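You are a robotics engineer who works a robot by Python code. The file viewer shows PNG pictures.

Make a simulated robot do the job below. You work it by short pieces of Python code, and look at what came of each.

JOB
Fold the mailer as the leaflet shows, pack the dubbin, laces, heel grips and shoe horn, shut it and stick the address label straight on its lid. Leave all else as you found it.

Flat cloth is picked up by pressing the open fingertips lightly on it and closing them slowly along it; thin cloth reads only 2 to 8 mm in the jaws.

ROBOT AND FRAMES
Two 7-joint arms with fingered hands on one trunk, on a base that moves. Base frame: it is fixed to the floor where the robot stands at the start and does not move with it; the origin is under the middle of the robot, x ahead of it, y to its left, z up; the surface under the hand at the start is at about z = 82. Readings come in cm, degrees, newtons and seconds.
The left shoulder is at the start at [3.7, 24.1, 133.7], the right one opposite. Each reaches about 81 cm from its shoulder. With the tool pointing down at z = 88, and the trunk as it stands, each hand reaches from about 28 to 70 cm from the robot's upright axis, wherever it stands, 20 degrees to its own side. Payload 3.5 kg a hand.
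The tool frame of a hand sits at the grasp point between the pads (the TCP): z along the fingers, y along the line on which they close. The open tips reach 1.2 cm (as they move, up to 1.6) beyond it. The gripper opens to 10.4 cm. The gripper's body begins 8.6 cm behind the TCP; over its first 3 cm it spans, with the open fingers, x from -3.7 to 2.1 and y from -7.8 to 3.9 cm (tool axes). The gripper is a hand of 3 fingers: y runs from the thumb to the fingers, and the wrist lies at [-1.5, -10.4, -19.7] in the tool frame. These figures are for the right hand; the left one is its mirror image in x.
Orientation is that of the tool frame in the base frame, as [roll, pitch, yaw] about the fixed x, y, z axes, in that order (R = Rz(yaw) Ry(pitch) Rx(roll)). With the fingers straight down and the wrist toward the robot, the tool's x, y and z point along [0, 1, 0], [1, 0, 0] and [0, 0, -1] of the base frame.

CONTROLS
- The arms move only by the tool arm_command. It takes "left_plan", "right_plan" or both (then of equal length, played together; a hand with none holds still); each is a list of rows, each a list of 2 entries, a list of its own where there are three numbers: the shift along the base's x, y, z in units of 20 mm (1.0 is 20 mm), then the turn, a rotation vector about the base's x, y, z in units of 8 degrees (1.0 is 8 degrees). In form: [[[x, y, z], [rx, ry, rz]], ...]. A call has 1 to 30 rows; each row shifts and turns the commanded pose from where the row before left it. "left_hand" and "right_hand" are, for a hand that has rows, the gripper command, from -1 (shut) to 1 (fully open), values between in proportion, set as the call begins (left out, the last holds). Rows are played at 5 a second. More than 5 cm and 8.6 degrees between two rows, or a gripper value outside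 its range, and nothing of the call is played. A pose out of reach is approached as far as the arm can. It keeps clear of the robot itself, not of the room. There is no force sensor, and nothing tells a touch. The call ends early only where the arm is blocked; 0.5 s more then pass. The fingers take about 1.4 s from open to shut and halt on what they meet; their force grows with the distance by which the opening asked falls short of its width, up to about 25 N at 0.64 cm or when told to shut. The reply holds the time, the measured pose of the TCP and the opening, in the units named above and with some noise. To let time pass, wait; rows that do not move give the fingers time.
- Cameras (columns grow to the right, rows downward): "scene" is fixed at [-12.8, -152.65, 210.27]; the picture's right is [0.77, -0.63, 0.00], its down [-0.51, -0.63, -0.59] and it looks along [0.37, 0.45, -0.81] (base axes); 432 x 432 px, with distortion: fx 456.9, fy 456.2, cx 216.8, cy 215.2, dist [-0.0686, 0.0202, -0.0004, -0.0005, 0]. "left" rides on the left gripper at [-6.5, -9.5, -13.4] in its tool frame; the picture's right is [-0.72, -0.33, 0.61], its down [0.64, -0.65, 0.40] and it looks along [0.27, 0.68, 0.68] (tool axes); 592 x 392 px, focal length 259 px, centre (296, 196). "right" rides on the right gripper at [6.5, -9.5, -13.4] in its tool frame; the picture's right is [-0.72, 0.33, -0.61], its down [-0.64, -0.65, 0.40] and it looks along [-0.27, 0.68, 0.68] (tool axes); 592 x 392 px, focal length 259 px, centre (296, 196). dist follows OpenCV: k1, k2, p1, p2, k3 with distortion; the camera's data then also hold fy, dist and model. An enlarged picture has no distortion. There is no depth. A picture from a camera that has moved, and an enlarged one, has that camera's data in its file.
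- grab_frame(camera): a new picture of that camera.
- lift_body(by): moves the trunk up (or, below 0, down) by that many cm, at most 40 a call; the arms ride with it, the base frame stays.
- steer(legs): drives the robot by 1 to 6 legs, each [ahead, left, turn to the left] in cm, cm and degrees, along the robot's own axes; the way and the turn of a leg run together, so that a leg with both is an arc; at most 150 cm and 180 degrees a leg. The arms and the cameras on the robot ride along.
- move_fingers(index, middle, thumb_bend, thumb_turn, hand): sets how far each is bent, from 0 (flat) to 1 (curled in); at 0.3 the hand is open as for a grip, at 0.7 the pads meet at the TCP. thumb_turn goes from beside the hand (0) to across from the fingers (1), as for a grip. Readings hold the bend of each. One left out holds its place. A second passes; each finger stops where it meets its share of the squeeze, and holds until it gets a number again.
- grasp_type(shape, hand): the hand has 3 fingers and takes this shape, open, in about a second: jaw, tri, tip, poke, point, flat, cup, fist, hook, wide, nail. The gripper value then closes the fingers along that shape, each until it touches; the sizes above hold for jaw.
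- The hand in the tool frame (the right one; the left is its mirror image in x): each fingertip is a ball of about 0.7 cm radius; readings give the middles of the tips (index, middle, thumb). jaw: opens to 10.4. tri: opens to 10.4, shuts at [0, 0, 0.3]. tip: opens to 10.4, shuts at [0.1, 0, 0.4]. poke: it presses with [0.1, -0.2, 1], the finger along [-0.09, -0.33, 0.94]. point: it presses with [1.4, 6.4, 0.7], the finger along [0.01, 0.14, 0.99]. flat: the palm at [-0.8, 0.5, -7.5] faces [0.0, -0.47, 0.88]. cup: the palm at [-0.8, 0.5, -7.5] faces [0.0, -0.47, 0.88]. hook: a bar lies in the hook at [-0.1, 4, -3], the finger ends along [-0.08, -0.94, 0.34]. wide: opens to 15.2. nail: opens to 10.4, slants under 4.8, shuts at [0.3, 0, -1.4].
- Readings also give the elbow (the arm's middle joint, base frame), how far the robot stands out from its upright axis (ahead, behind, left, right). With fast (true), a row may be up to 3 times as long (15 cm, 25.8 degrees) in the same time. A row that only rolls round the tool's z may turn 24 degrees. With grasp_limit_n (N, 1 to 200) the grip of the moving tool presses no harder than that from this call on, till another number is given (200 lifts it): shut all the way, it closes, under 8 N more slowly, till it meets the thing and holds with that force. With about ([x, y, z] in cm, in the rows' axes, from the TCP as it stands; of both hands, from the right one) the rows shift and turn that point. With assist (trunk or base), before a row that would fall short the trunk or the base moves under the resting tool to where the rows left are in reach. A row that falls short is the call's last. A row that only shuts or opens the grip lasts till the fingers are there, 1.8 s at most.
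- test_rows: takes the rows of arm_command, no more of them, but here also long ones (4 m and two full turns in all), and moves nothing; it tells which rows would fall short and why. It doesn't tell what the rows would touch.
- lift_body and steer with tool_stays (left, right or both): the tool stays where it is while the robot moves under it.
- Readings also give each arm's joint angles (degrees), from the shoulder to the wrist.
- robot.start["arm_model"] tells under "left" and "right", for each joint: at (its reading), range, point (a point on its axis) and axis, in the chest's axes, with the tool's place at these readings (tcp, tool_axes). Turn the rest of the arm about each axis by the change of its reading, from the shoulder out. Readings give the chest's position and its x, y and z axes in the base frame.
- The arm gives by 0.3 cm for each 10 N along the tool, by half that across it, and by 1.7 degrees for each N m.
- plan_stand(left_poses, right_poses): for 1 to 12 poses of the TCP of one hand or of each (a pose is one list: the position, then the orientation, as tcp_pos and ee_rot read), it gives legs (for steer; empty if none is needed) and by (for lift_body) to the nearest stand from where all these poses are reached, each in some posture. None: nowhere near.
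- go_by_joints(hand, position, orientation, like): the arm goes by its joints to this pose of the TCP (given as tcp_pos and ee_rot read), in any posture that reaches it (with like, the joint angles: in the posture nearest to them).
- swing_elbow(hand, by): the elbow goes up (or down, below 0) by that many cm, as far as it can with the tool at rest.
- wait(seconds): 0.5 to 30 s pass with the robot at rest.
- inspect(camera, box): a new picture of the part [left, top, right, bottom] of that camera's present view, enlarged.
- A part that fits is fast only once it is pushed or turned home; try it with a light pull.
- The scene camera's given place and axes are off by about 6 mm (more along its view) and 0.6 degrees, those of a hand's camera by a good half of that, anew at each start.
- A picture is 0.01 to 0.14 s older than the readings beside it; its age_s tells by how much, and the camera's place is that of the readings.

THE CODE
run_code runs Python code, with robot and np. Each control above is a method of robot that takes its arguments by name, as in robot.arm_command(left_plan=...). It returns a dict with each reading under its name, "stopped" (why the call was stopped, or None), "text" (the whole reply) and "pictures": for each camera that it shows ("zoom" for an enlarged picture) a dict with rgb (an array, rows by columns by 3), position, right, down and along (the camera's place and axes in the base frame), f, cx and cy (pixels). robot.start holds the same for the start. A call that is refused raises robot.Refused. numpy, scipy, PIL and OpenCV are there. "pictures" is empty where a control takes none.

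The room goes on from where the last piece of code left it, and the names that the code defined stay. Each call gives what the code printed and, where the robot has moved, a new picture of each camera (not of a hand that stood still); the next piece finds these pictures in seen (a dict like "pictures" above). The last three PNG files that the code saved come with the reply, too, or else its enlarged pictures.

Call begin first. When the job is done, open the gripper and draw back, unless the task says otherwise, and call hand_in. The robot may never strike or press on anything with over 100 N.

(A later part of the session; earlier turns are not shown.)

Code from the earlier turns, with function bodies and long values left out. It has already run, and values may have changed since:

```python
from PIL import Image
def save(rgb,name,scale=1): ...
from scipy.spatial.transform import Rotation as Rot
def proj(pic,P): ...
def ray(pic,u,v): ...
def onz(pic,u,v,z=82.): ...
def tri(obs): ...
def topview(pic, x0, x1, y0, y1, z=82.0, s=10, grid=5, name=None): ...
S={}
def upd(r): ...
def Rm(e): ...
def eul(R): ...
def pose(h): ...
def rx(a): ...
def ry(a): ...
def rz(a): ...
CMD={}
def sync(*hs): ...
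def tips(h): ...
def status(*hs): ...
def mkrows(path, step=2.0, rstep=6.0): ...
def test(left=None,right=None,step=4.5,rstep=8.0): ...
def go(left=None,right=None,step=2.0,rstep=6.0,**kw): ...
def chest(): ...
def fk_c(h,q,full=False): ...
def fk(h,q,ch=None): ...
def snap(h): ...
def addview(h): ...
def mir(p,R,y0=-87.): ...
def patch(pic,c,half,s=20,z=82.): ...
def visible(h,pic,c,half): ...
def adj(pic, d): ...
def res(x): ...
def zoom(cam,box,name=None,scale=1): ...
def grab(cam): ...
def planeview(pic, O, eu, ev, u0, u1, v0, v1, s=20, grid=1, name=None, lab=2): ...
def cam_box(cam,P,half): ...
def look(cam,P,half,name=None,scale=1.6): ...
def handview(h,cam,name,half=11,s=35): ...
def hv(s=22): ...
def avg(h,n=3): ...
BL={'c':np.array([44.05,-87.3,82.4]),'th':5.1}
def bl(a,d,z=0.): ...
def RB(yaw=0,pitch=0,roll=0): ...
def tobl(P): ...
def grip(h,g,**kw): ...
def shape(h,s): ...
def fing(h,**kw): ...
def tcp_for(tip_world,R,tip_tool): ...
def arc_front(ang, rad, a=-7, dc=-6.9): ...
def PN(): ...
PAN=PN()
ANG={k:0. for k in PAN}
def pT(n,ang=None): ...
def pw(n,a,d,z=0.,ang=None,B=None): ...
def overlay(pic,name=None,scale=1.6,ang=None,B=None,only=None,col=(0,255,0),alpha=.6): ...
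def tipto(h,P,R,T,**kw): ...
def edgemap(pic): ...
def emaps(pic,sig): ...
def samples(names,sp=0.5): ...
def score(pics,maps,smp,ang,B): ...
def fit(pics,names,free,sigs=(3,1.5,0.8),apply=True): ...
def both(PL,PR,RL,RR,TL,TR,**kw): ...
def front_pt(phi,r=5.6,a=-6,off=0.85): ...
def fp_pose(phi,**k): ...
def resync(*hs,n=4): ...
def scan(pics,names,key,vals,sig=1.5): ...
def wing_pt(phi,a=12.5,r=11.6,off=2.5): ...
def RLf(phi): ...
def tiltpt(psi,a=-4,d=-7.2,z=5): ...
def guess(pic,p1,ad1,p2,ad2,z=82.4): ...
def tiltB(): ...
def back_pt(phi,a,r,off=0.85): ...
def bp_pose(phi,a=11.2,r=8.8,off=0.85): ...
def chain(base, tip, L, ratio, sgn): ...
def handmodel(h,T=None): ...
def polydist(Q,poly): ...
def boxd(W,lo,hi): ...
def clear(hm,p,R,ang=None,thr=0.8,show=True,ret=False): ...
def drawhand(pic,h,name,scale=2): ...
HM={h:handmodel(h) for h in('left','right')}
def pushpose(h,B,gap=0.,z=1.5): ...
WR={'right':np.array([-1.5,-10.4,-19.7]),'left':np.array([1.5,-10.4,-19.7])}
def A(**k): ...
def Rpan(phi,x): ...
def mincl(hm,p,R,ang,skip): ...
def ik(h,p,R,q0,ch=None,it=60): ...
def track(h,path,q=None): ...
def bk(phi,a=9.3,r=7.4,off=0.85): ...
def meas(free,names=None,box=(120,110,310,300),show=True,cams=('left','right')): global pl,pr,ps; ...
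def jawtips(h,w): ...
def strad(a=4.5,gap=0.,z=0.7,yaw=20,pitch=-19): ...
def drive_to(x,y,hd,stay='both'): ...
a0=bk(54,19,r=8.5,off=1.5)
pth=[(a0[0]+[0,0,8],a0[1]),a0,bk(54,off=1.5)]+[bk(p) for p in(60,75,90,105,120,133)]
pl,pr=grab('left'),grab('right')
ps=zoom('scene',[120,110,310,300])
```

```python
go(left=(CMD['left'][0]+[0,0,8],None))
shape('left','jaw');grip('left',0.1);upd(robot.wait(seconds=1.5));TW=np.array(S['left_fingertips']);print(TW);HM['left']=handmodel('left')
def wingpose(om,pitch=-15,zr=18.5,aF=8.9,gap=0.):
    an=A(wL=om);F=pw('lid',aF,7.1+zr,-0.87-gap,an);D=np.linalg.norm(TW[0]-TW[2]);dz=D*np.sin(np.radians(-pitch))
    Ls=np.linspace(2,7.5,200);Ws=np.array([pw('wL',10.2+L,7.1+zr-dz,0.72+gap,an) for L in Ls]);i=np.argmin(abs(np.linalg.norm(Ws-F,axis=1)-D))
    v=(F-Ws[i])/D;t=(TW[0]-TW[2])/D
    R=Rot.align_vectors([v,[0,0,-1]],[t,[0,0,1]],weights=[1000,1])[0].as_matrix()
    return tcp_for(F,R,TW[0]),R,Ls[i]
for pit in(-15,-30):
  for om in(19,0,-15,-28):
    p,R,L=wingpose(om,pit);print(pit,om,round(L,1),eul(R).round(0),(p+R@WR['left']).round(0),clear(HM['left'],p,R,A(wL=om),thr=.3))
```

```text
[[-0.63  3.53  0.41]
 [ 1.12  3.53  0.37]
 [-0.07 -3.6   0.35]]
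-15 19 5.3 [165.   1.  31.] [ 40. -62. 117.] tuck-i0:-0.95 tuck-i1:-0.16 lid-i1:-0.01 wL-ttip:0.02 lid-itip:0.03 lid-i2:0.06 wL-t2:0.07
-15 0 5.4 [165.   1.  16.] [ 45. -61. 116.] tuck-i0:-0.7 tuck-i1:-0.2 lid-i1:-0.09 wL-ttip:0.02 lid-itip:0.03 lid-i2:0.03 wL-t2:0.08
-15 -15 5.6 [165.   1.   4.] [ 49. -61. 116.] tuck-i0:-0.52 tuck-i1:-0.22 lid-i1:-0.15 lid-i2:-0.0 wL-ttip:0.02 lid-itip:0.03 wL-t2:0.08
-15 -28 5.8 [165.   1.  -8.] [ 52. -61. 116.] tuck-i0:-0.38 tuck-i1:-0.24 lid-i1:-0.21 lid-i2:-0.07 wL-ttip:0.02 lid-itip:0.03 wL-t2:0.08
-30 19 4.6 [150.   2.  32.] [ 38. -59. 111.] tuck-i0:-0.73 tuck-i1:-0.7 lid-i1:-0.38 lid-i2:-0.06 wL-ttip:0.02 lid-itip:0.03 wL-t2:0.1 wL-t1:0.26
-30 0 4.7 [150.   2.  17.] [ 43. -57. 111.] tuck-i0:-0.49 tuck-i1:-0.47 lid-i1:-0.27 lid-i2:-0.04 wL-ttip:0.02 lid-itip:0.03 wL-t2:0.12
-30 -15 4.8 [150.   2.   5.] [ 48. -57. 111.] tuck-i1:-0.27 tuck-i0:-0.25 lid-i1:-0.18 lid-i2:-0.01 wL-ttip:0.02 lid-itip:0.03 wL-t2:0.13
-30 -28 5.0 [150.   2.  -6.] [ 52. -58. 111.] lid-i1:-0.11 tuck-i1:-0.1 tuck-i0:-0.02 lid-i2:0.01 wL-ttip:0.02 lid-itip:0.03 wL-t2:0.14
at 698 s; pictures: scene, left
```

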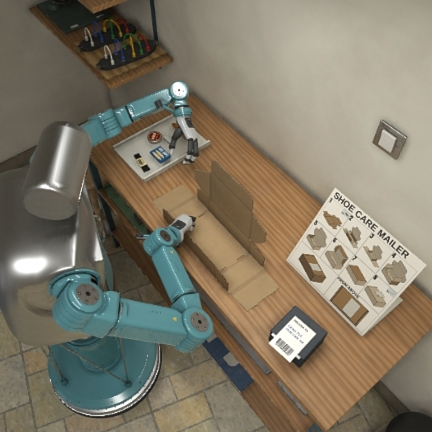

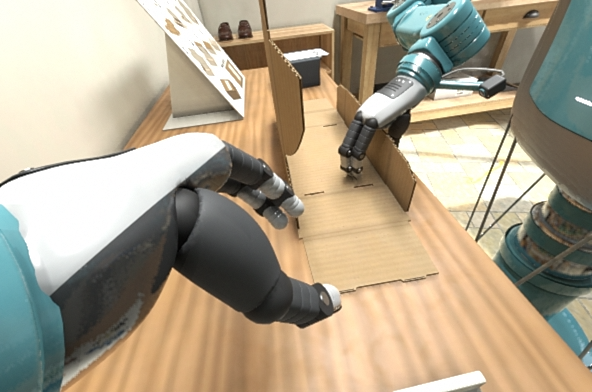

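```python
def wingpose2(om,gap=0.,roll=11,pitch=-22):
    p,R,L=wingpose(om,pitch,zr=18.8,gap=gap);F=p+R@TW[0];ax=R@(TW[0]-TW[2]);ax/=np.linalg.norm(ax)
    R=Rot.from_rotvec(ax*np.radians(roll)).as_matrix()@R
    return tcp_for(F,R,TW[0]),R
for om in(19,0,-15,-28):
    p,R=wingpose2(om);print(om,(p+R@WR['left']).round(0),clear(HM['left'],p,R,A(wL=om),thr=.3))
w0=wingpose2(19,gap=0.9);side=rz(BL['th'])@np.array([0,1,0.])
app=[(w0[0]+side*k+[0,0,k*0.6],w0[1]) for k in(10,8,6,4,2,0)]
for p,R in app: print(clear(HM['left'],p,R,thr=.5))
up=[(w0[0]+[0,0,k]+side*k*.3,w0[1]) for k in(10,8,6,4,2,0)]
for p,R in up: print('u',clear(HM['left'],p,R,thr=.5))
print(test(left=[up[0],up[-1]]+[wingpose2(o) for o in(19,0,-15,-28)]))
```

```text
19 [ 36. -62. 114.] tuck-i1:-0.89 tuck-i0:-0.59 lid-i1:-0.52 lid-i2:-0.2 tuck-m0:-0.1 wL-ttip:0.02 lid-itip:0.03 tuck-i2:0.08 wL-t2:0.19
0 [ 40. -60. 114.] tuck-i1:-0.9 tuck-i0:-0.67 lid-i1:-0.57 lid-i2:-0.27 wL-ttip:0.02 lid-itip:0.03 tuck-i2:0.03 tuck-m0:0.18 wL-t2:0.2
-15 [ 45. -59. 114.] tuck-i1:-0.87 tuck-i0:-0.8 lid-i1:-0.58 lid-i2:-0.31 tuck-i2:0.01 wL-ttip:0.02 lid-itip:0.03 wL-t2:0.2
-28 [ 49. -59. 114.] tuck-i0:-0.94 tuck-i1:-0.91 lid-i1:-0.58 lid-i2:-0.33 tuck-i2:-0.01 wL-ttip:0.02 lid-itip:0.03 wL-t2:0.21




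tuck-i0:-0.0 tuck-i1:0.23 wL-ttip:0.24 wL-t2:0.44
tuck-i0:-1.04 tuck-i1:-0.1 tuck-m0:0.0 lid-i1:0.4
u 
u 
u 
u tuck-i0:-0.28 tuck-i1:-0.06
u tuck-i0:-1.05 tuck-i1:-0.12
u tuck-i0:-1.04 tuck-i1:-0.1 tuck-m0:0.0 lid-i1:0.4
every row is in reach
left fingertips at the last pose, as now bent (base frame): [[47.5, -79.5, 101.1], [49.2, -79.6, 101.4], [48.8, -73.0, 98.5]]
at 698 s; pictures: scene
```

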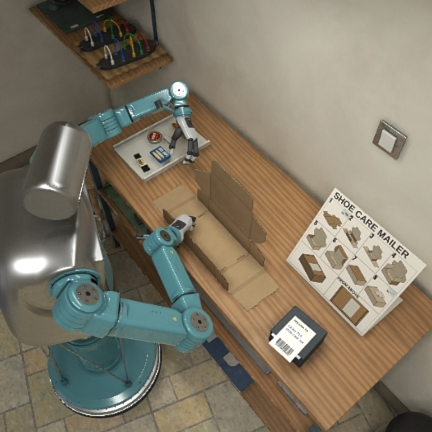

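```python
wp=lambda om,gap=0.:wingpose2(om,gap,roll=-14,pitch=-22)
for om in(19,0,-15,-28):
    p,R=wp(om);print(om,(p+R@WR['left']).round(0),clear(HM['left'],p,R,A(wL=om),thr=.3))
w0=wp(19,gap=0.6)
app=[(w0[0]+side*k+[0,0,k*0.6],w0[1]) for k in(10,8,6,4,2,0)]
cs=[min(v.min() for v in clear(HM['left'],p,R,ret=True).values()) for p,R in app];print(cs)
t=test(left=[app[0],app[-1]]+[wp(o) for o in(19,0,-15,-28)]);print(t)
if min(cs)>-0.05 and t.startswith('every'):
    go(left=app[0]);go(left=app[-1],step=1.2)
    go(left=[wp(o) for o in(19,10,0,-10,-20,-28)],step=.6,rstep=4);upd(robot.wait(seconds=1.5));status('left')
    zoom('scene',[150,130,260,240],'d.png',2)
    go(left=[wp(o) for o in(-15,0,10)]+[wp(12,.6)],step=.8,rstep=5)
    p,R=CMD['left'];go(left=(p+side*10+[0,0,4],R))
    ANG['wL']=0
    meas(['x','y','th','back','lid','wL'])
    Image.open('d.png').save('c.png')
```

```text
19 [ 43. -59. 114.] wL-t1:-0.36 wL-t2:-0.22 wL-ttip:0.02 lid-itip:0.03 lid-i2:0.14 tuck-i0:0.27
0 [ 49. -58. 114.] wL-t1:-0.28 wL-t2:-0.17 wL-ttip:0.02 lid-itip:0.03 lid-i2:0.14
-15 [ 53. -59. 114.] wL-t1:-0.2 wL-t2:-0.13 wL-ttip:0.02 lid-itip:0.03 lid-i2:0.14
-28 [ 57. -61. 114.] wL-t1:-0.13 wL-t2:-0.09 wL-ttip:0.02 lid-itip:0.03 lid-i2:0.12
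[np.float64(7.029350906867335), np.float64(5.212363037053189), np.float64(3.3503598102128374), np.float64(1.1713195889099142), np.float64(-0.07087868557878374), np.float64(0.2352543710367685)]
every row is in reach
left fingertips at the last pose, as now bent (base frame): [[47.5, -79.5, 101.1], [49.1, -79.9, 100.7], [48.8, -73.0, 98.4]]
at 698 s; pictures: scene
```

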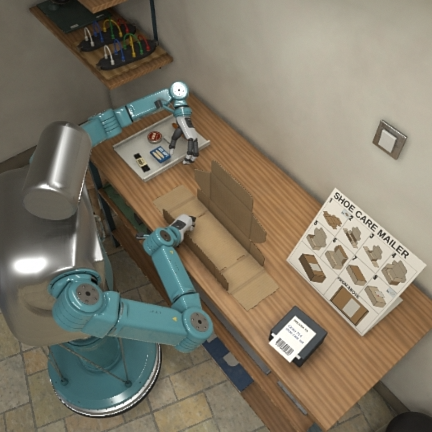

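```python
w0=wp(19,gap=0.8)
go(left=(w0[0]+side*10+[0,0,5],w0[1]));go(left=w0,step=1.2)
go(left=[wp(o) for o in(19,10,0,-10,-18,-25)],step=.6,rstep=4);upd(robot.wait(seconds=1.5));status('left')
zoom('scene',[150,130,260,240],'d.png',2)
go(left=[wp(o) for o in(-15,0,10)]+[wp(12,.6)],step=.8,rstep=5)
p,R=CMD['left'];go(left=(p+side*10+[0,0,4],R))
ANG['wL']=0
meas(['x','y','th','back','lid','wL'])
Image.open('d.png').save('c.png')
```

```text
left p [ 48.34 -76.06 100.02] err [-0.15  0.03 -0.02] roterr [-0.26  0.16  0.23] w 4.08 bend [0.55, 0.55, 0.53, 1.0] 
   tips [[47.46, -78.46, 100.78], [49.14, -78.81, 100.38], [48.31, -73.35, 98.64]] 
   q [65.8, 37.0, -32.5, 77.6, 107.8, -85.4, -41.6] elbow [34.19, -45.36, 103.69]
fit [ 38.81 -88.18  82.4 ] -2.76 {'back': np.float64(88.5), 'lid': np.float64(0.3), 'wL': np.float64(-8.2)}
at 713 s; pictures: scene, left, a.png, b.png, c.png
```

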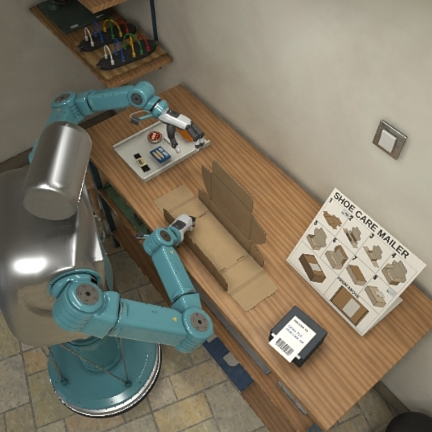

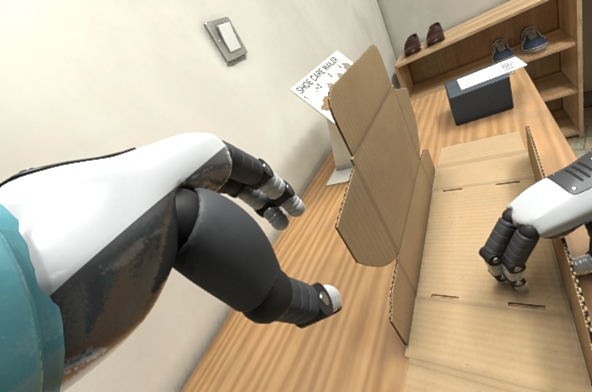

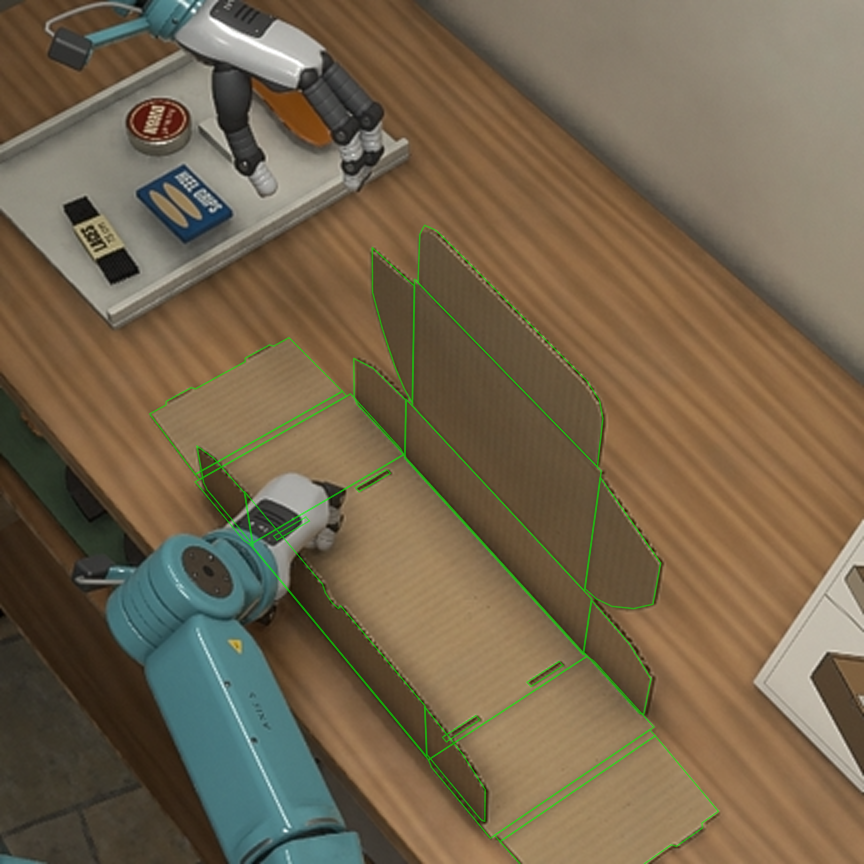

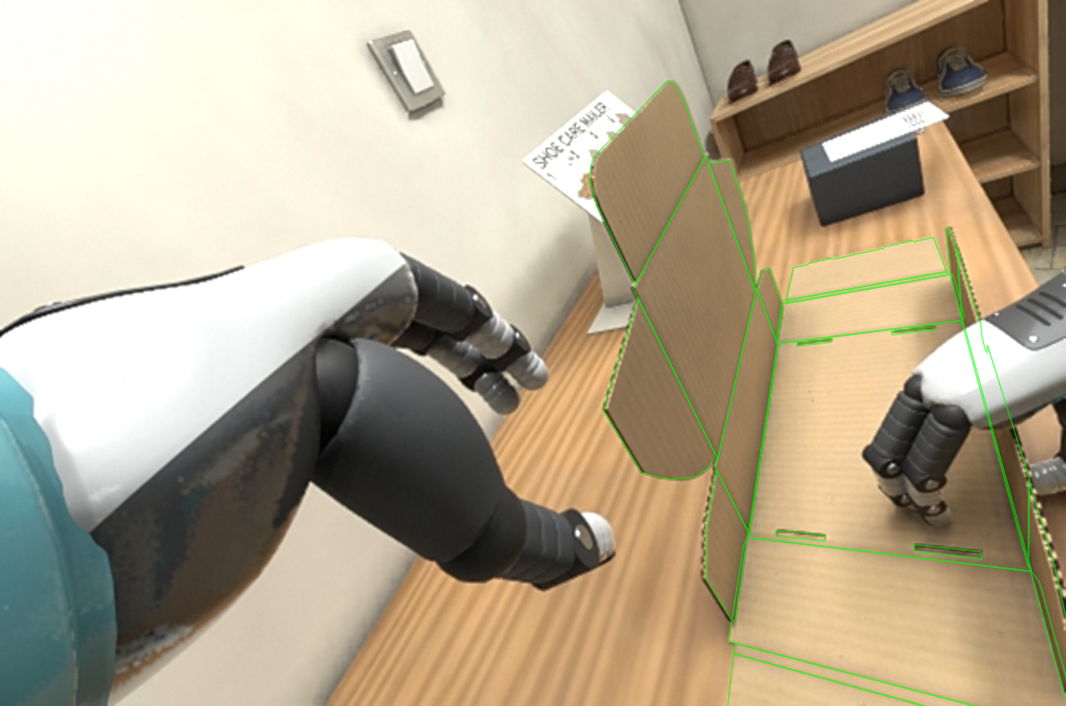

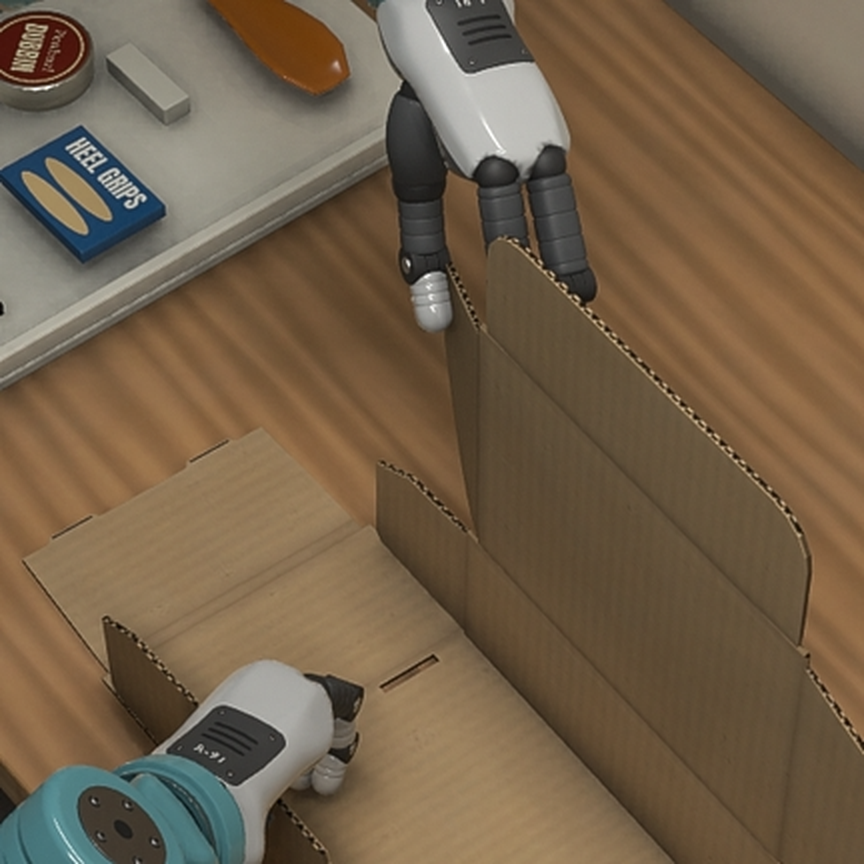

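```python
p,R=CMD['right'];go(right=(p+[-0.4,0,1.5],R),step=.7);go(right=(p+[-0.4,0,10],R))
go(right=(bl(-8,-3,14),RB(45)))
shape('right','jaw');shape('left','point')
go(left=(bl(28,0,14),RB(-80,-20)))
drive_to(-9,-88,0);upd(robot.lift_body(by=9,tool_stays='both'));resync('left','right')
HM={h:handmodel(h) for h in('left','right')};TP=np.array(S['left_fingertips']);print(TP)
meas(['x','y','th','back','front'],show=False)
def hold(h,a,z=0.45,d=0.):
    s=1 if h=='left' else -1;return bl(s*a,d,z),RB(-s*90)
print(clear(HM['right'],*hold('right',3.5),thr=1.5));print(test(right=[hold('right',3.5,14),hold('right',3.5)]))
def earpose(h,e,om,T,L=5.2,z=4.0,gap=0.,pitch=-40,yaw=None):
    s=1 if h=='left' else -1;sd=1 if e[0]=='b' else -1
    P=pw(e,s*(11+L),sd*(7.1+z),-0.15-0.7-gap,A(**{e:om}))
    y=np.interp(om,[0,60,125],[-90-sd*8,-90,-90+sd*8]) if yaw is None else yaw
    R=RB(s*y,pitch);return tcp_for(P,R,T[0]),R
for e,other in(('beL',{}),('feL',{'beL':83})):
    for om in(0,20,45,70,90,110,125):
        p,R=earpose('left',e,om,TP);print(e,om,clear(HM['left'],p,R,A(**{e:om},**other),thr=.5))
    print(test(left=[earpose('left',e,om,TP) for om in(0,45,90,125)])[:200])
```

```text
base [-8.8, -87.75, 0.3] chest [-2.71, -87.83, 116.08]
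[[-1.28  5.88  0.34]
 [ 0.95 -0.75 -5.75]
 [-1.65  3.12 -2.72]]
fit [ 38.95 -88.14  82.4 ] -2.72 {'back': np.float64(88.8), 'front': np.float64(88.5)}
floor-mtip:-0.68 floor-itip:-0.54 TABLE-mtip:-0.53 TABLE-itip:-0.39 floor-ttip:-0.37 TABLE-ttip:-0.22 floor-m2:-0.11 floor-i2:0.04 TABLE-m2:0.04
every row is in reach
right fingertips at the last pose, as now bent (base frame): [[38.4, -85.7, 82.5], [40.1, -85.8, 82.4], [38.4, -97.5, 82.7]]
beL 0 TRAY-cam:-0.18 beL-itip:0.01 beL-i2:0.05 beL-i1:0.15
beL 20 TRAY-cam:-0.15 beL-itip:0.01 beL-i2:0.15
beL 45 TRAY-cam:-0.1 beL-itip:0.01 beL-i2:0.26
beL 70 TRAY-cam:-0.04 beL-itip:0.01 beL-i2:0.33
beL 90 beL-itip:0.01 beL-i2:0.36
beL 110 beL-itip:0.01 beL-i2:0.34
beL 125 beL-itip:0.01 beL-i2:0.31
left hand would fall short: row 3, 4, 5 (row 3: the arm is stretched; short by 2.3 cm and 3.0 degrees; another posture of the arm reaches the last pose; with assist the robot looks for a place from wh
feL 0 feL-i1:0.01 feL-itip:0.01 feL-i2:0.01
feL 20 feL-itip:0.01 feL-i2:0.12 feL-i1:0.44
feL 45 feL-itip:0.01 feL-i2:0.24
feL 70 feL-itip:0.01 feL-i2:0.32
feL 90 feL-itip:0.01 feL-i2:0.35
feL 110 feL-itip:0.01 feL-i2:0.35
feL 125 feL-itip:0.01 feL-i2:0.33
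left hand would fall short: row 7, 8 (row 7: the arm is stretched; short by 0.6 cm and 1.0 degrees; the last pose is in reach with the trunk moved by -10.0 cm; with assist the robot looks for a place
at 734 s; pictures: scene, right, left, 934_zoom.png
```

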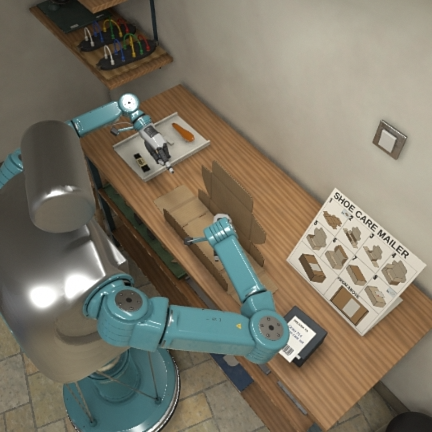

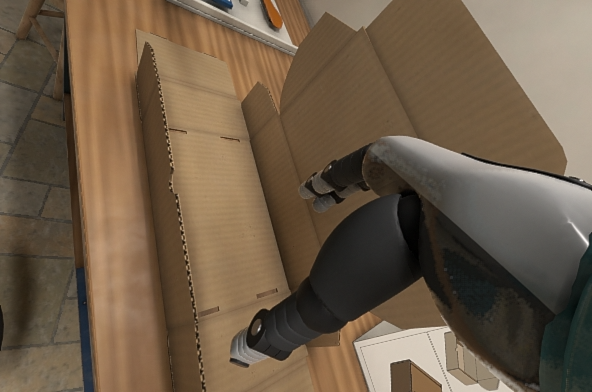

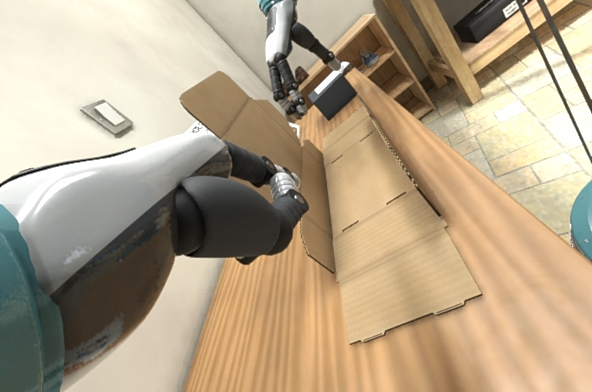

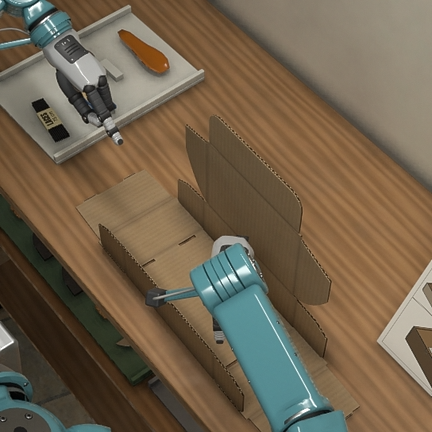

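```python
drive_to(-4.5,-86,-3);upd(robot.lift_body(by=-3,tool_stays='both'));resync('left','right')
def earpose(h,e,om,T,L=5.2,z=3.6,gap=0.,pitch=-22):
    s=1 if h=='left' else -1;sd=1 if e[0]=='b' else -1
    P=pw(e,s*(11+L),sd*(7.1+z),-0.15-0.7-gap,A(**{e:om}))
    y=np.interp(om,[0,60,125],[-96,-88,-82] if sd>0 else [-72,-82,-90])
    R=RB(s*y,pitch);return tcp_for(P,R,T[0]),R
for e,other in(('beL',{}),('feL',{'beL':83})):
    for om in(0,20,45,70,90,110,125):
        p,R=earpose('left',e,om,TP);print(e,om,clear(HM['left'],p,R,A(**{e:om},**other),thr=.7))
    print(test(left=[earpose('left',e,om,TP) for om in(0,45,90,125)])[:200])
print(test(right=[hold('right',3.5,14),hold('right',3.5)]))
```

```text
base [-4.43, -86.07, -3.0] chest [-1.12, -86.21, 124.89]
beL 0 beL-i1:-0.02 beL-itip:0.01 beL-i2:0.02
beL 20 beL-itip:0.01 beL-i2:0.08 beL-i1:0.25
beL 45 beL-itip:0.01 beL-i2:0.14 beL-i1:0.53
beL 70 beL-itip:0.01 beL-i2:0.18
beL 90 beL-itip:0.01 beL-i2:0.19
beL 110 beL-itip:0.01 beL-i2:0.19
beL 125 beL-itip:0.01 beL-i2:0.17 beL-i1:0.67
every row is in reach
left fingertips at the last pose, as now bent (base frame): [[41.8, -79.5, 86.2], [43.3, -71.0, 89.3], [41.0, -75.9, 87.9]]
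feL 0 feL-itip:0.01 feL-i1:0.02 feL-i2:0.02
feL 20 feL-itip:0.01 feL-i2:0.08 feL-i1:0.27
feL 45 feL-itip:0.01 feL-i2:0.14 feL-i1:0.54
feL 70 feL-itip:0.01 feL-i2:0.18
feL 90 feL-itip:0.01 feL-i2:0.19
feL 110 feL-itip:0.01 feL-i2:0.19
feL 125 feL-itip:0.01 feL-i2:0.17 beL-m1:0.67 feL-i1:0.69
every row is in reach
left fingertips at the last pose, as now bent (base frame): [[36.8, -79.3, 86.2], [39.5, -71.1, 89.3], [36.6, -75.6, 87.9]]
every row is in reach
right fingertips at the last pose, as now bent (base frame): [[38.4, -85.7, 82.4], [40.1, -85.8, 82.3], [38.5, -97.5, 82.7]]
at 742 s; pictures: scene
```

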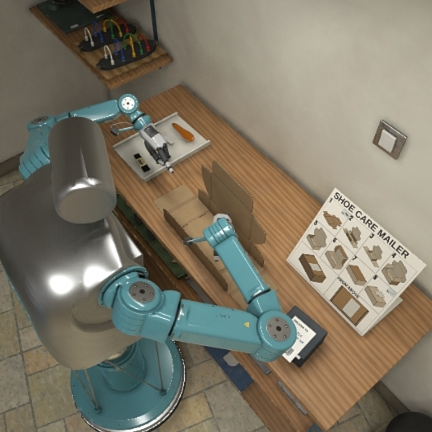

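```python
side=rz(BL['th'])@np.array([0,1,0.])
go(right=hold('right',3.5,14));go(right=hold('right',3.5,2.5));go(right=hold('right',3.5),step=.6)
def fold_ear(h,e,om0,om1,T,back_to=60,wait=0.5):
    s=1 if h=='left' else -1;sd=rz(BL['th'])@np.array([0,s,0.])
    p,R=earpose(h,e,om0,T,gap=0.7)
    out=sd*4 if om0<30 else sd*2
    go(**{h:(p+out+[0,0,7],R)});go(**{h:[(p+out,R),(p,R)]},step=1.5)
    go(**{h:[earpose(h,e,o,T) for o in list(np.arange(om0,om1,8.))+[om1]]},step=.9,rstep=4)
    upd(robot.wait(seconds=wait)); pic=grab(h)
    go(**{h:[earpose(h,e,o,T) for o in np.arange(om1-8,back_to-1,-8.)]},step=1.2,rstep=5)
    p,R=CMD[h];go(**{h:(p+sd*5+[0,0,5],R)})
    return pic
pic=fold_ear('left','beL',0,122,TP)
v=scan([pic],['beL'],'beL',np.arange(90,135,1.))
meas([],show=False)
ANG['beL']=scan([pl,pr,ps],['beL'],'beL',np.arange(50,110,1.))
meas(['x','y','th','back','beL'])
```

```text
!! ['left hand out of reach, approached as far as the arm can: row 5 (row 5: the arm is stretched; short by 1.4 cm and 0.0 degrees)']
beL [(127.0, np.float64(33.1)), (128.0, np.float64(33.1)), (126.0, np.float64(33.0)), (129.0, np.float64(33.0))]
beL [(94.0, np.float64(102.4)), (95.0, np.float64(102.2)), (93.0, np.float64(101.8)), (92.0, np.float64(101.2))]
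fit [ 38.94 -88.2   82.4 ] -2.55 {'back': np.float64(95.2), 'beL': np.float64(94.9)}
at 765 s; pictures: scene, right, left, a.png, b.png, c.png
```

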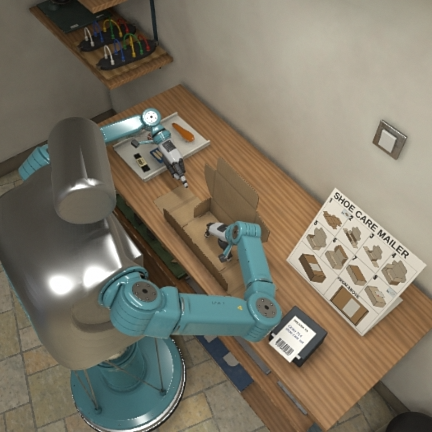

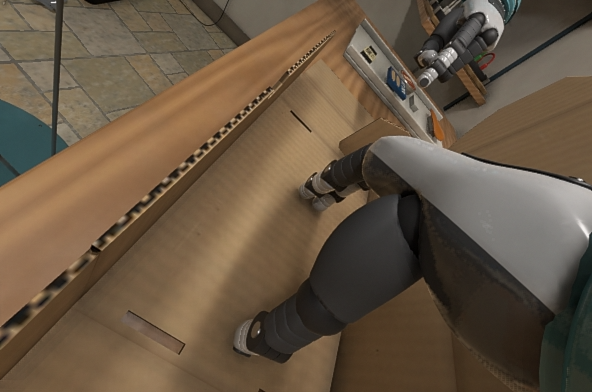

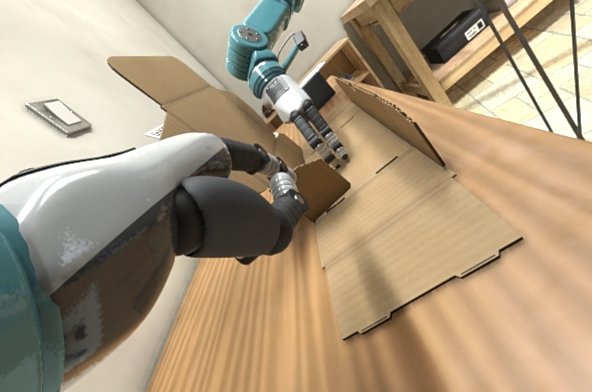

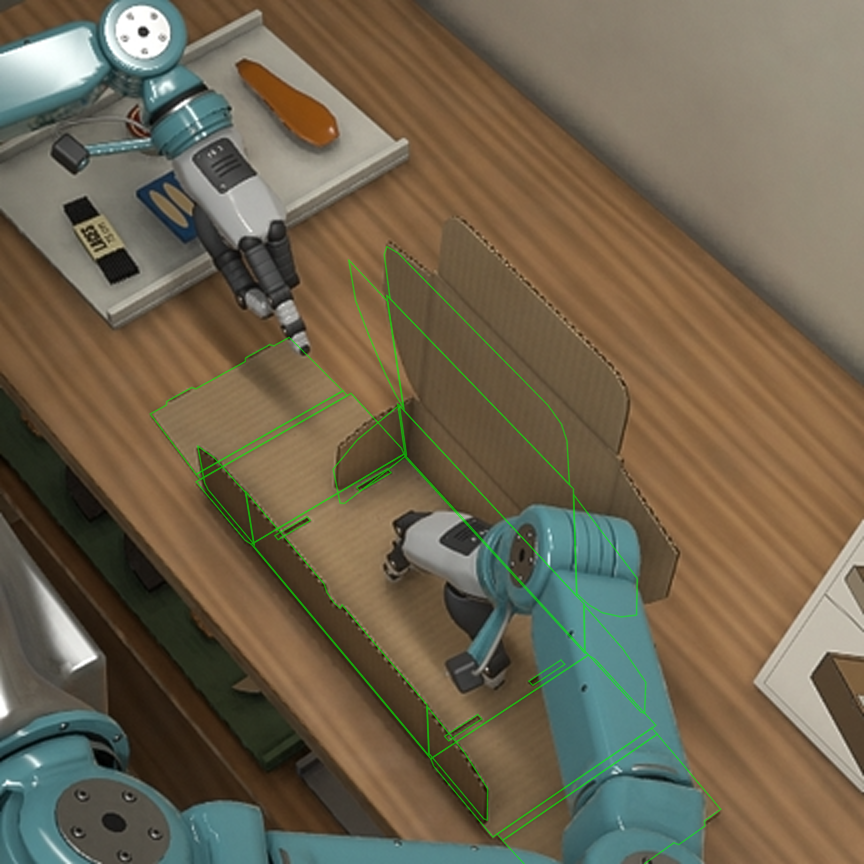

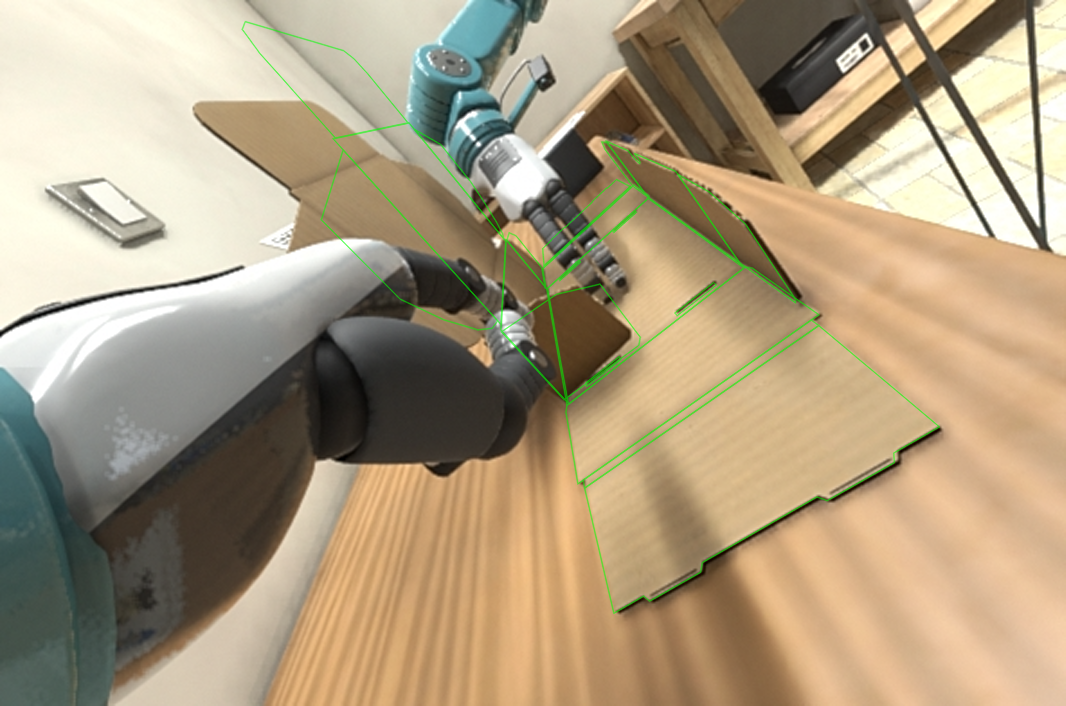

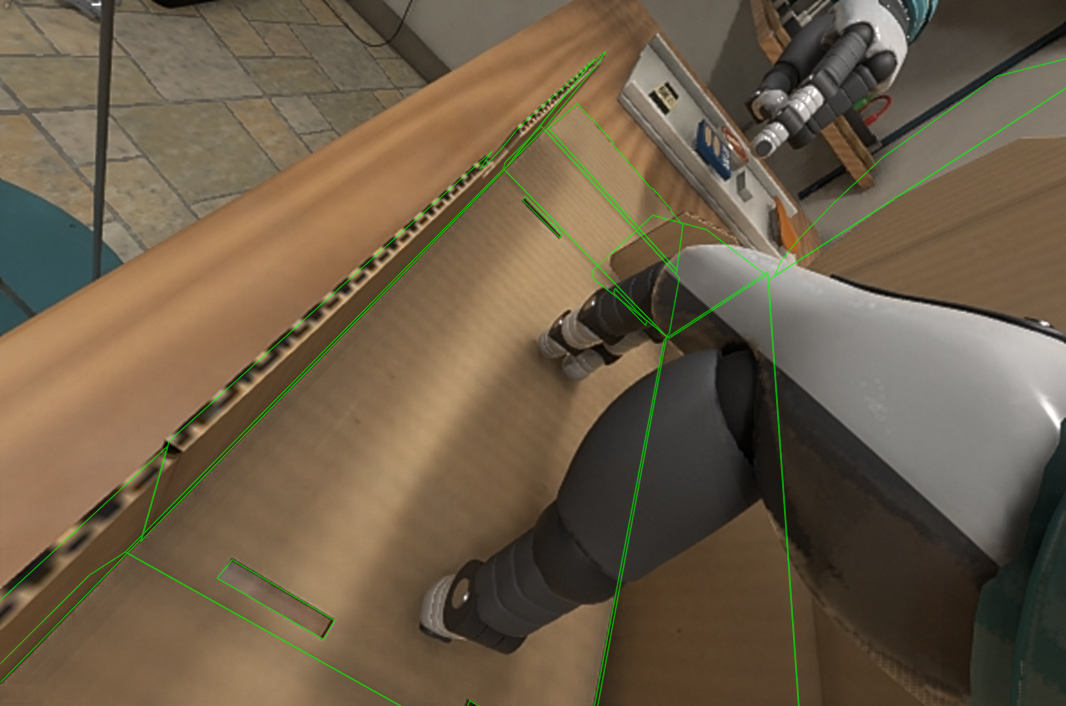

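```python
ANG['back']=scan([pl,pr,ps],['lid','tuck','wR','wL','beR'],'back',np.arange(70,100,.5))
ANG['beL']=scan([pl,pr,ps],['beL'],'beL',np.arange(50,110,1.))
meas(['back','lid','beL'],names=['lid','tuck','wR','wL','beR','beL','back'])
print(clear(handmodel('right'),*pose('right'),thr=4).split()[-4:],{n:clear(handmodel('right'),*pose('right'),ret=True)[n].min().round(1) for n in('lid','wR','tuck')})
print(tobl(fk('right',S['right_joint angles'])[2]))
```

```text
back [(84.5, np.float64(577.7)), (85.0, np.float64(574.6)), (84.0, np.float64(571.8)), (83.5, np.float64(549.1))]
beL [(89.0, np.float64(106.8)), (90.0, np.float64(106.7)), (88.0, np.float64(106.3)), (91.0, np.float64(106.2))]
fit [ 38.94 -88.2   82.4 ] -2.55 {'back': np.float64(84.8), 'lid': np.float64(0.1), 'beL': np.float64(89.6)}
['TABLE-itip:0.25', 'floor-t2:0.51', 'floor-m2:0.61', 'TABLE-t2:0.66'] {'lid': np.float64(3.4), 'wR': np.float64(2.6), 'tuck': np.float64(3.8)}
[[-17.07 -37.36  39.34]
 [-23.77 -37.41  39.34]
 [-28.44 -30.79  35.32]
 [-36.91 -13.87  25.51]
 [-30.55  -7.47  23.03]
 [-14.1    1.56  20.48]
 [-10.7    1.6   16.15]]
at 767 s; pictures: scene, a.png, b.png, c.png
```

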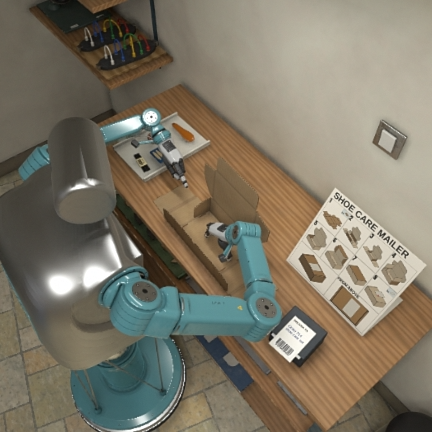

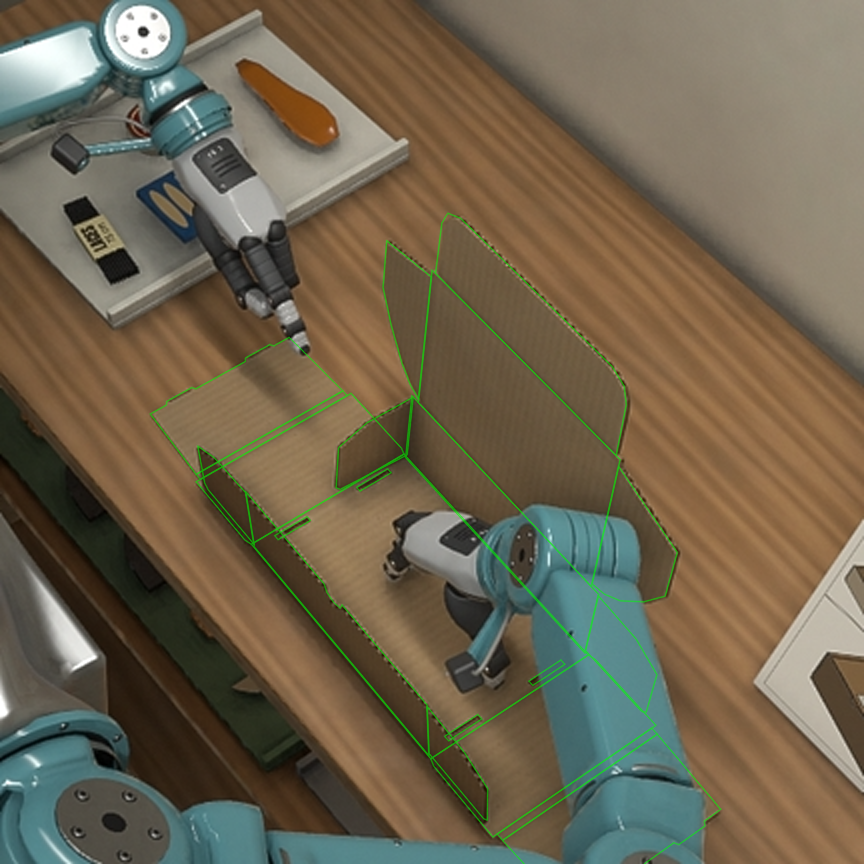

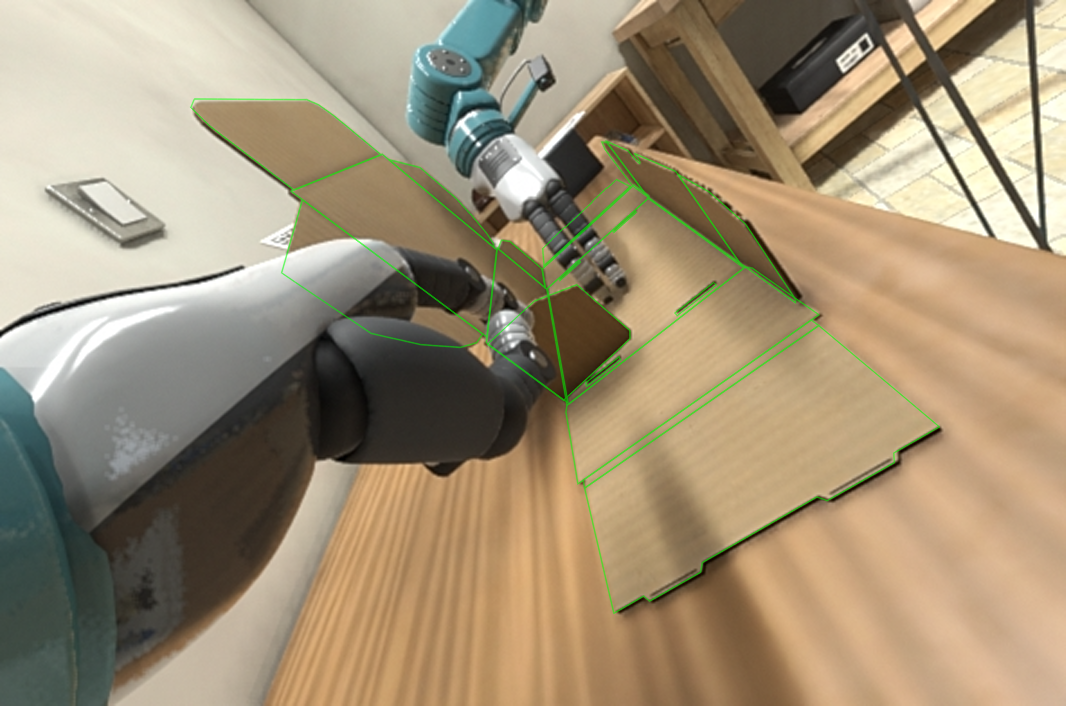

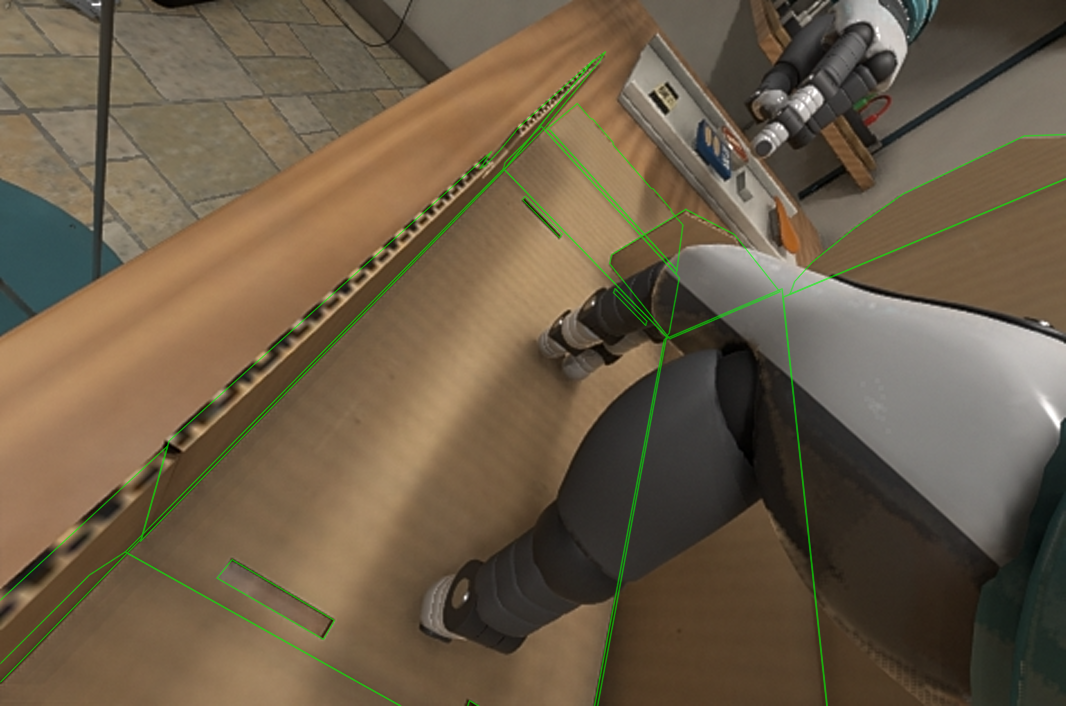

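```python
pic=fold_ear('left','feL',0,118,TP)
meas([],show=False)
ANG['feL']=scan([pl,pr,ps],['feL'],'feL',np.arange(50,110,1.))
meas(['x','y','th','back','beL','feL','front'])
```

```text
feL [(79.0, np.float64(72.7)), (78.0, np.float64(72.6)), (81.0, np.float64(72.4)), (82.0, np.float64(72.4))]
fit [ 38.56 -90.85  82.4 ] -3.15 {'back': np.float64(84.1), 'beL': np.float64(96.2), 'feL': np.float64(71.7), 'front': np.float64(89.2)}
at 783 s; pictures: scene, left, a.png, b.png, c.png
```

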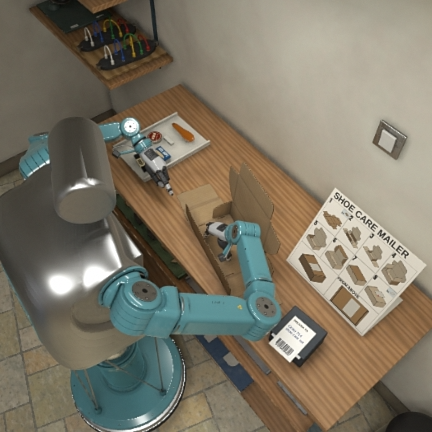

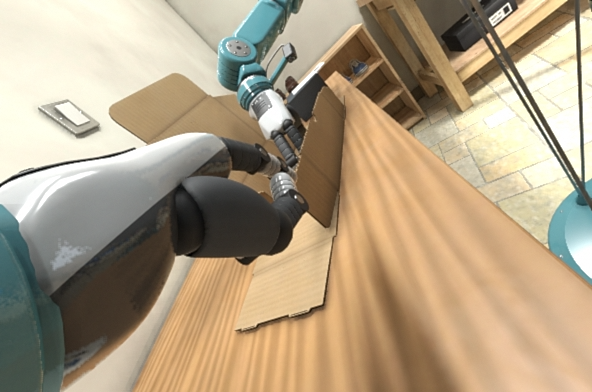

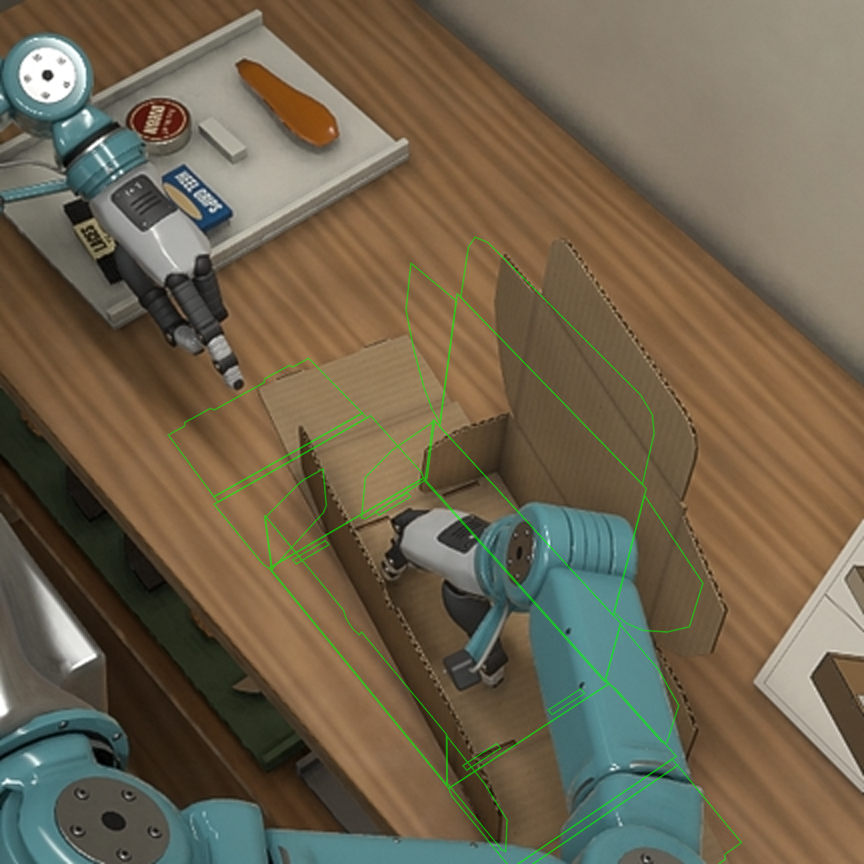

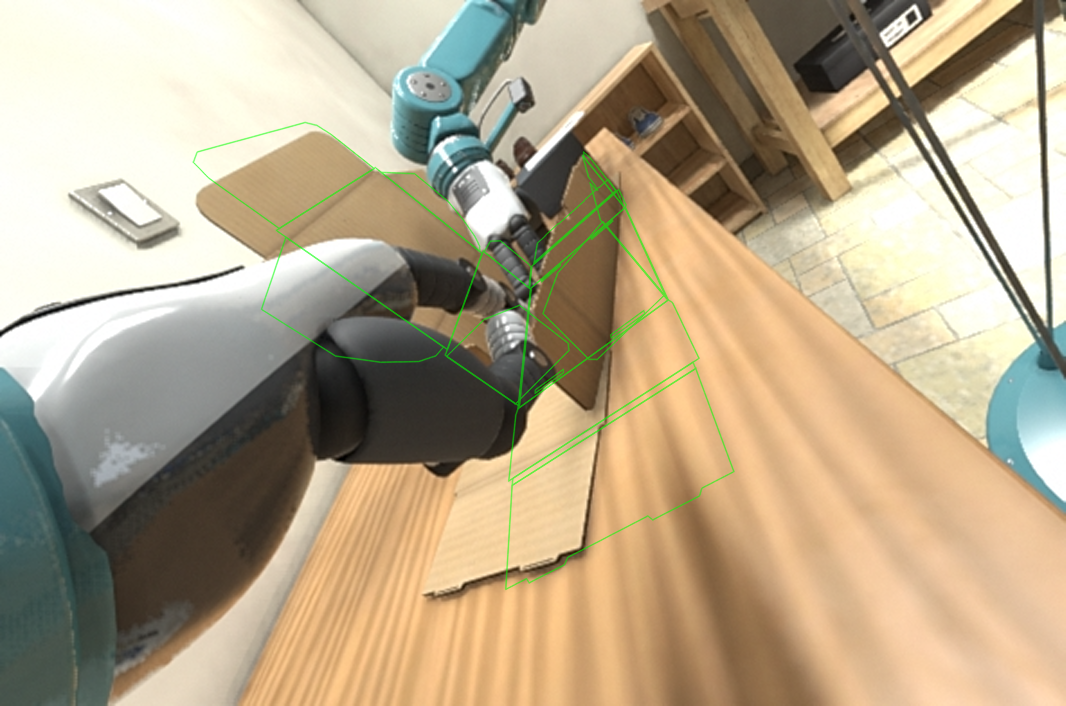

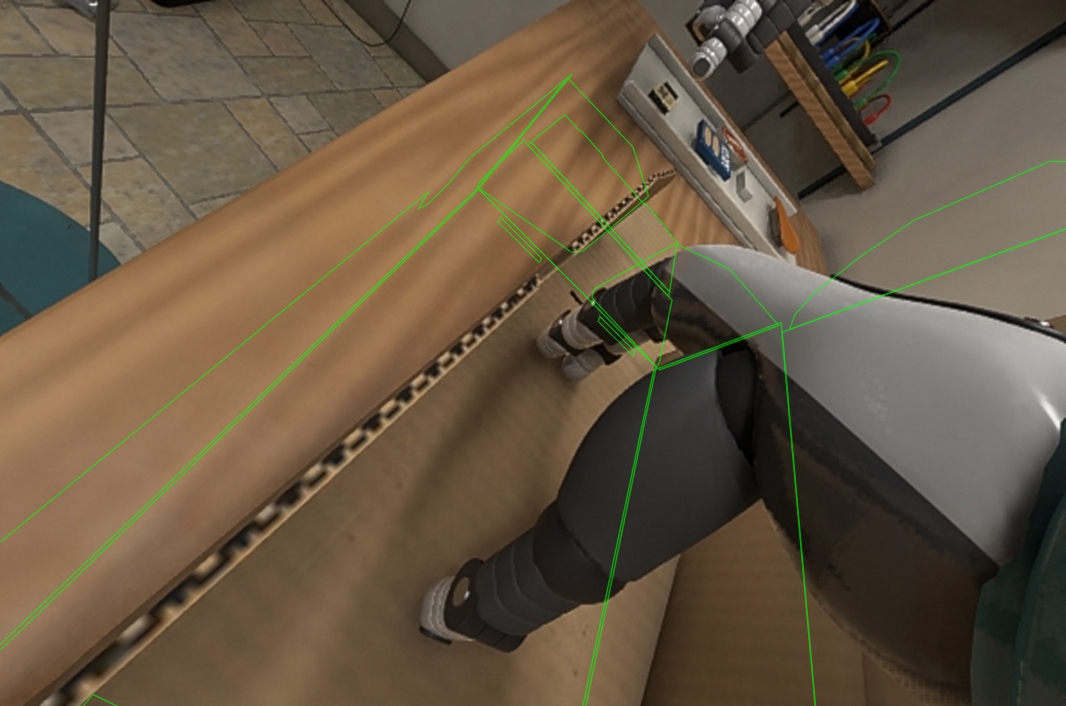

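```python
status('right')
ANG.update(feL=0,beL=89,back=85,front=89)
BL.update(c=np.array([42.5,-90,82.4]),th=-16.)
best=None
smp=samples(list(PAN));maps=[emaps(p,3) for p in(ps,pl)]
for dx in np.arange(-2,2.1,.7):
  for dy in np.arange(-2,2.1,.7):
    for dt in np.arange(-5,5.1,1.7):
        B={'c':BL['c']+[dx,dy,0],'th':BL['th']+dt};s=score([ps,pl],maps,smp,ANG,B)
        if best is None or s>best[0]: best=(s,B)
BL.update(best[1])
meas(['x','y','th','back','beL','feL','front'])
look('left',bl(14,-7.2,0.5),3.5,'c.png',2);
```

```text
right p [ 38.9  -91.47  83.27] err [0.12 0.17 0.42] roterr [ 1.18 -0.46 -0.18] w 9.18 bend [0.31, 0.3, 0.38, 0.97] 
   tips [[38.54, -85.55, 83.1], [40.27, -85.61, 83.0], [38.53, -96.96, 82.93]] 
   q [65.6, 30.4, -82.8, 92.2, 85.2, -49.6, -38.0] elbow [23.4, -124.33, 107.79]
fit [ 41.54 -91.9   82.4 ] -14.02 {'back': np.float64(83.8), 'beL': np.float64(90.1), 'feL': np.float64(3.6), 'front': np.float64(90.1)}
at 788 s; pictures: scene, a.png, b.png, c.png
```

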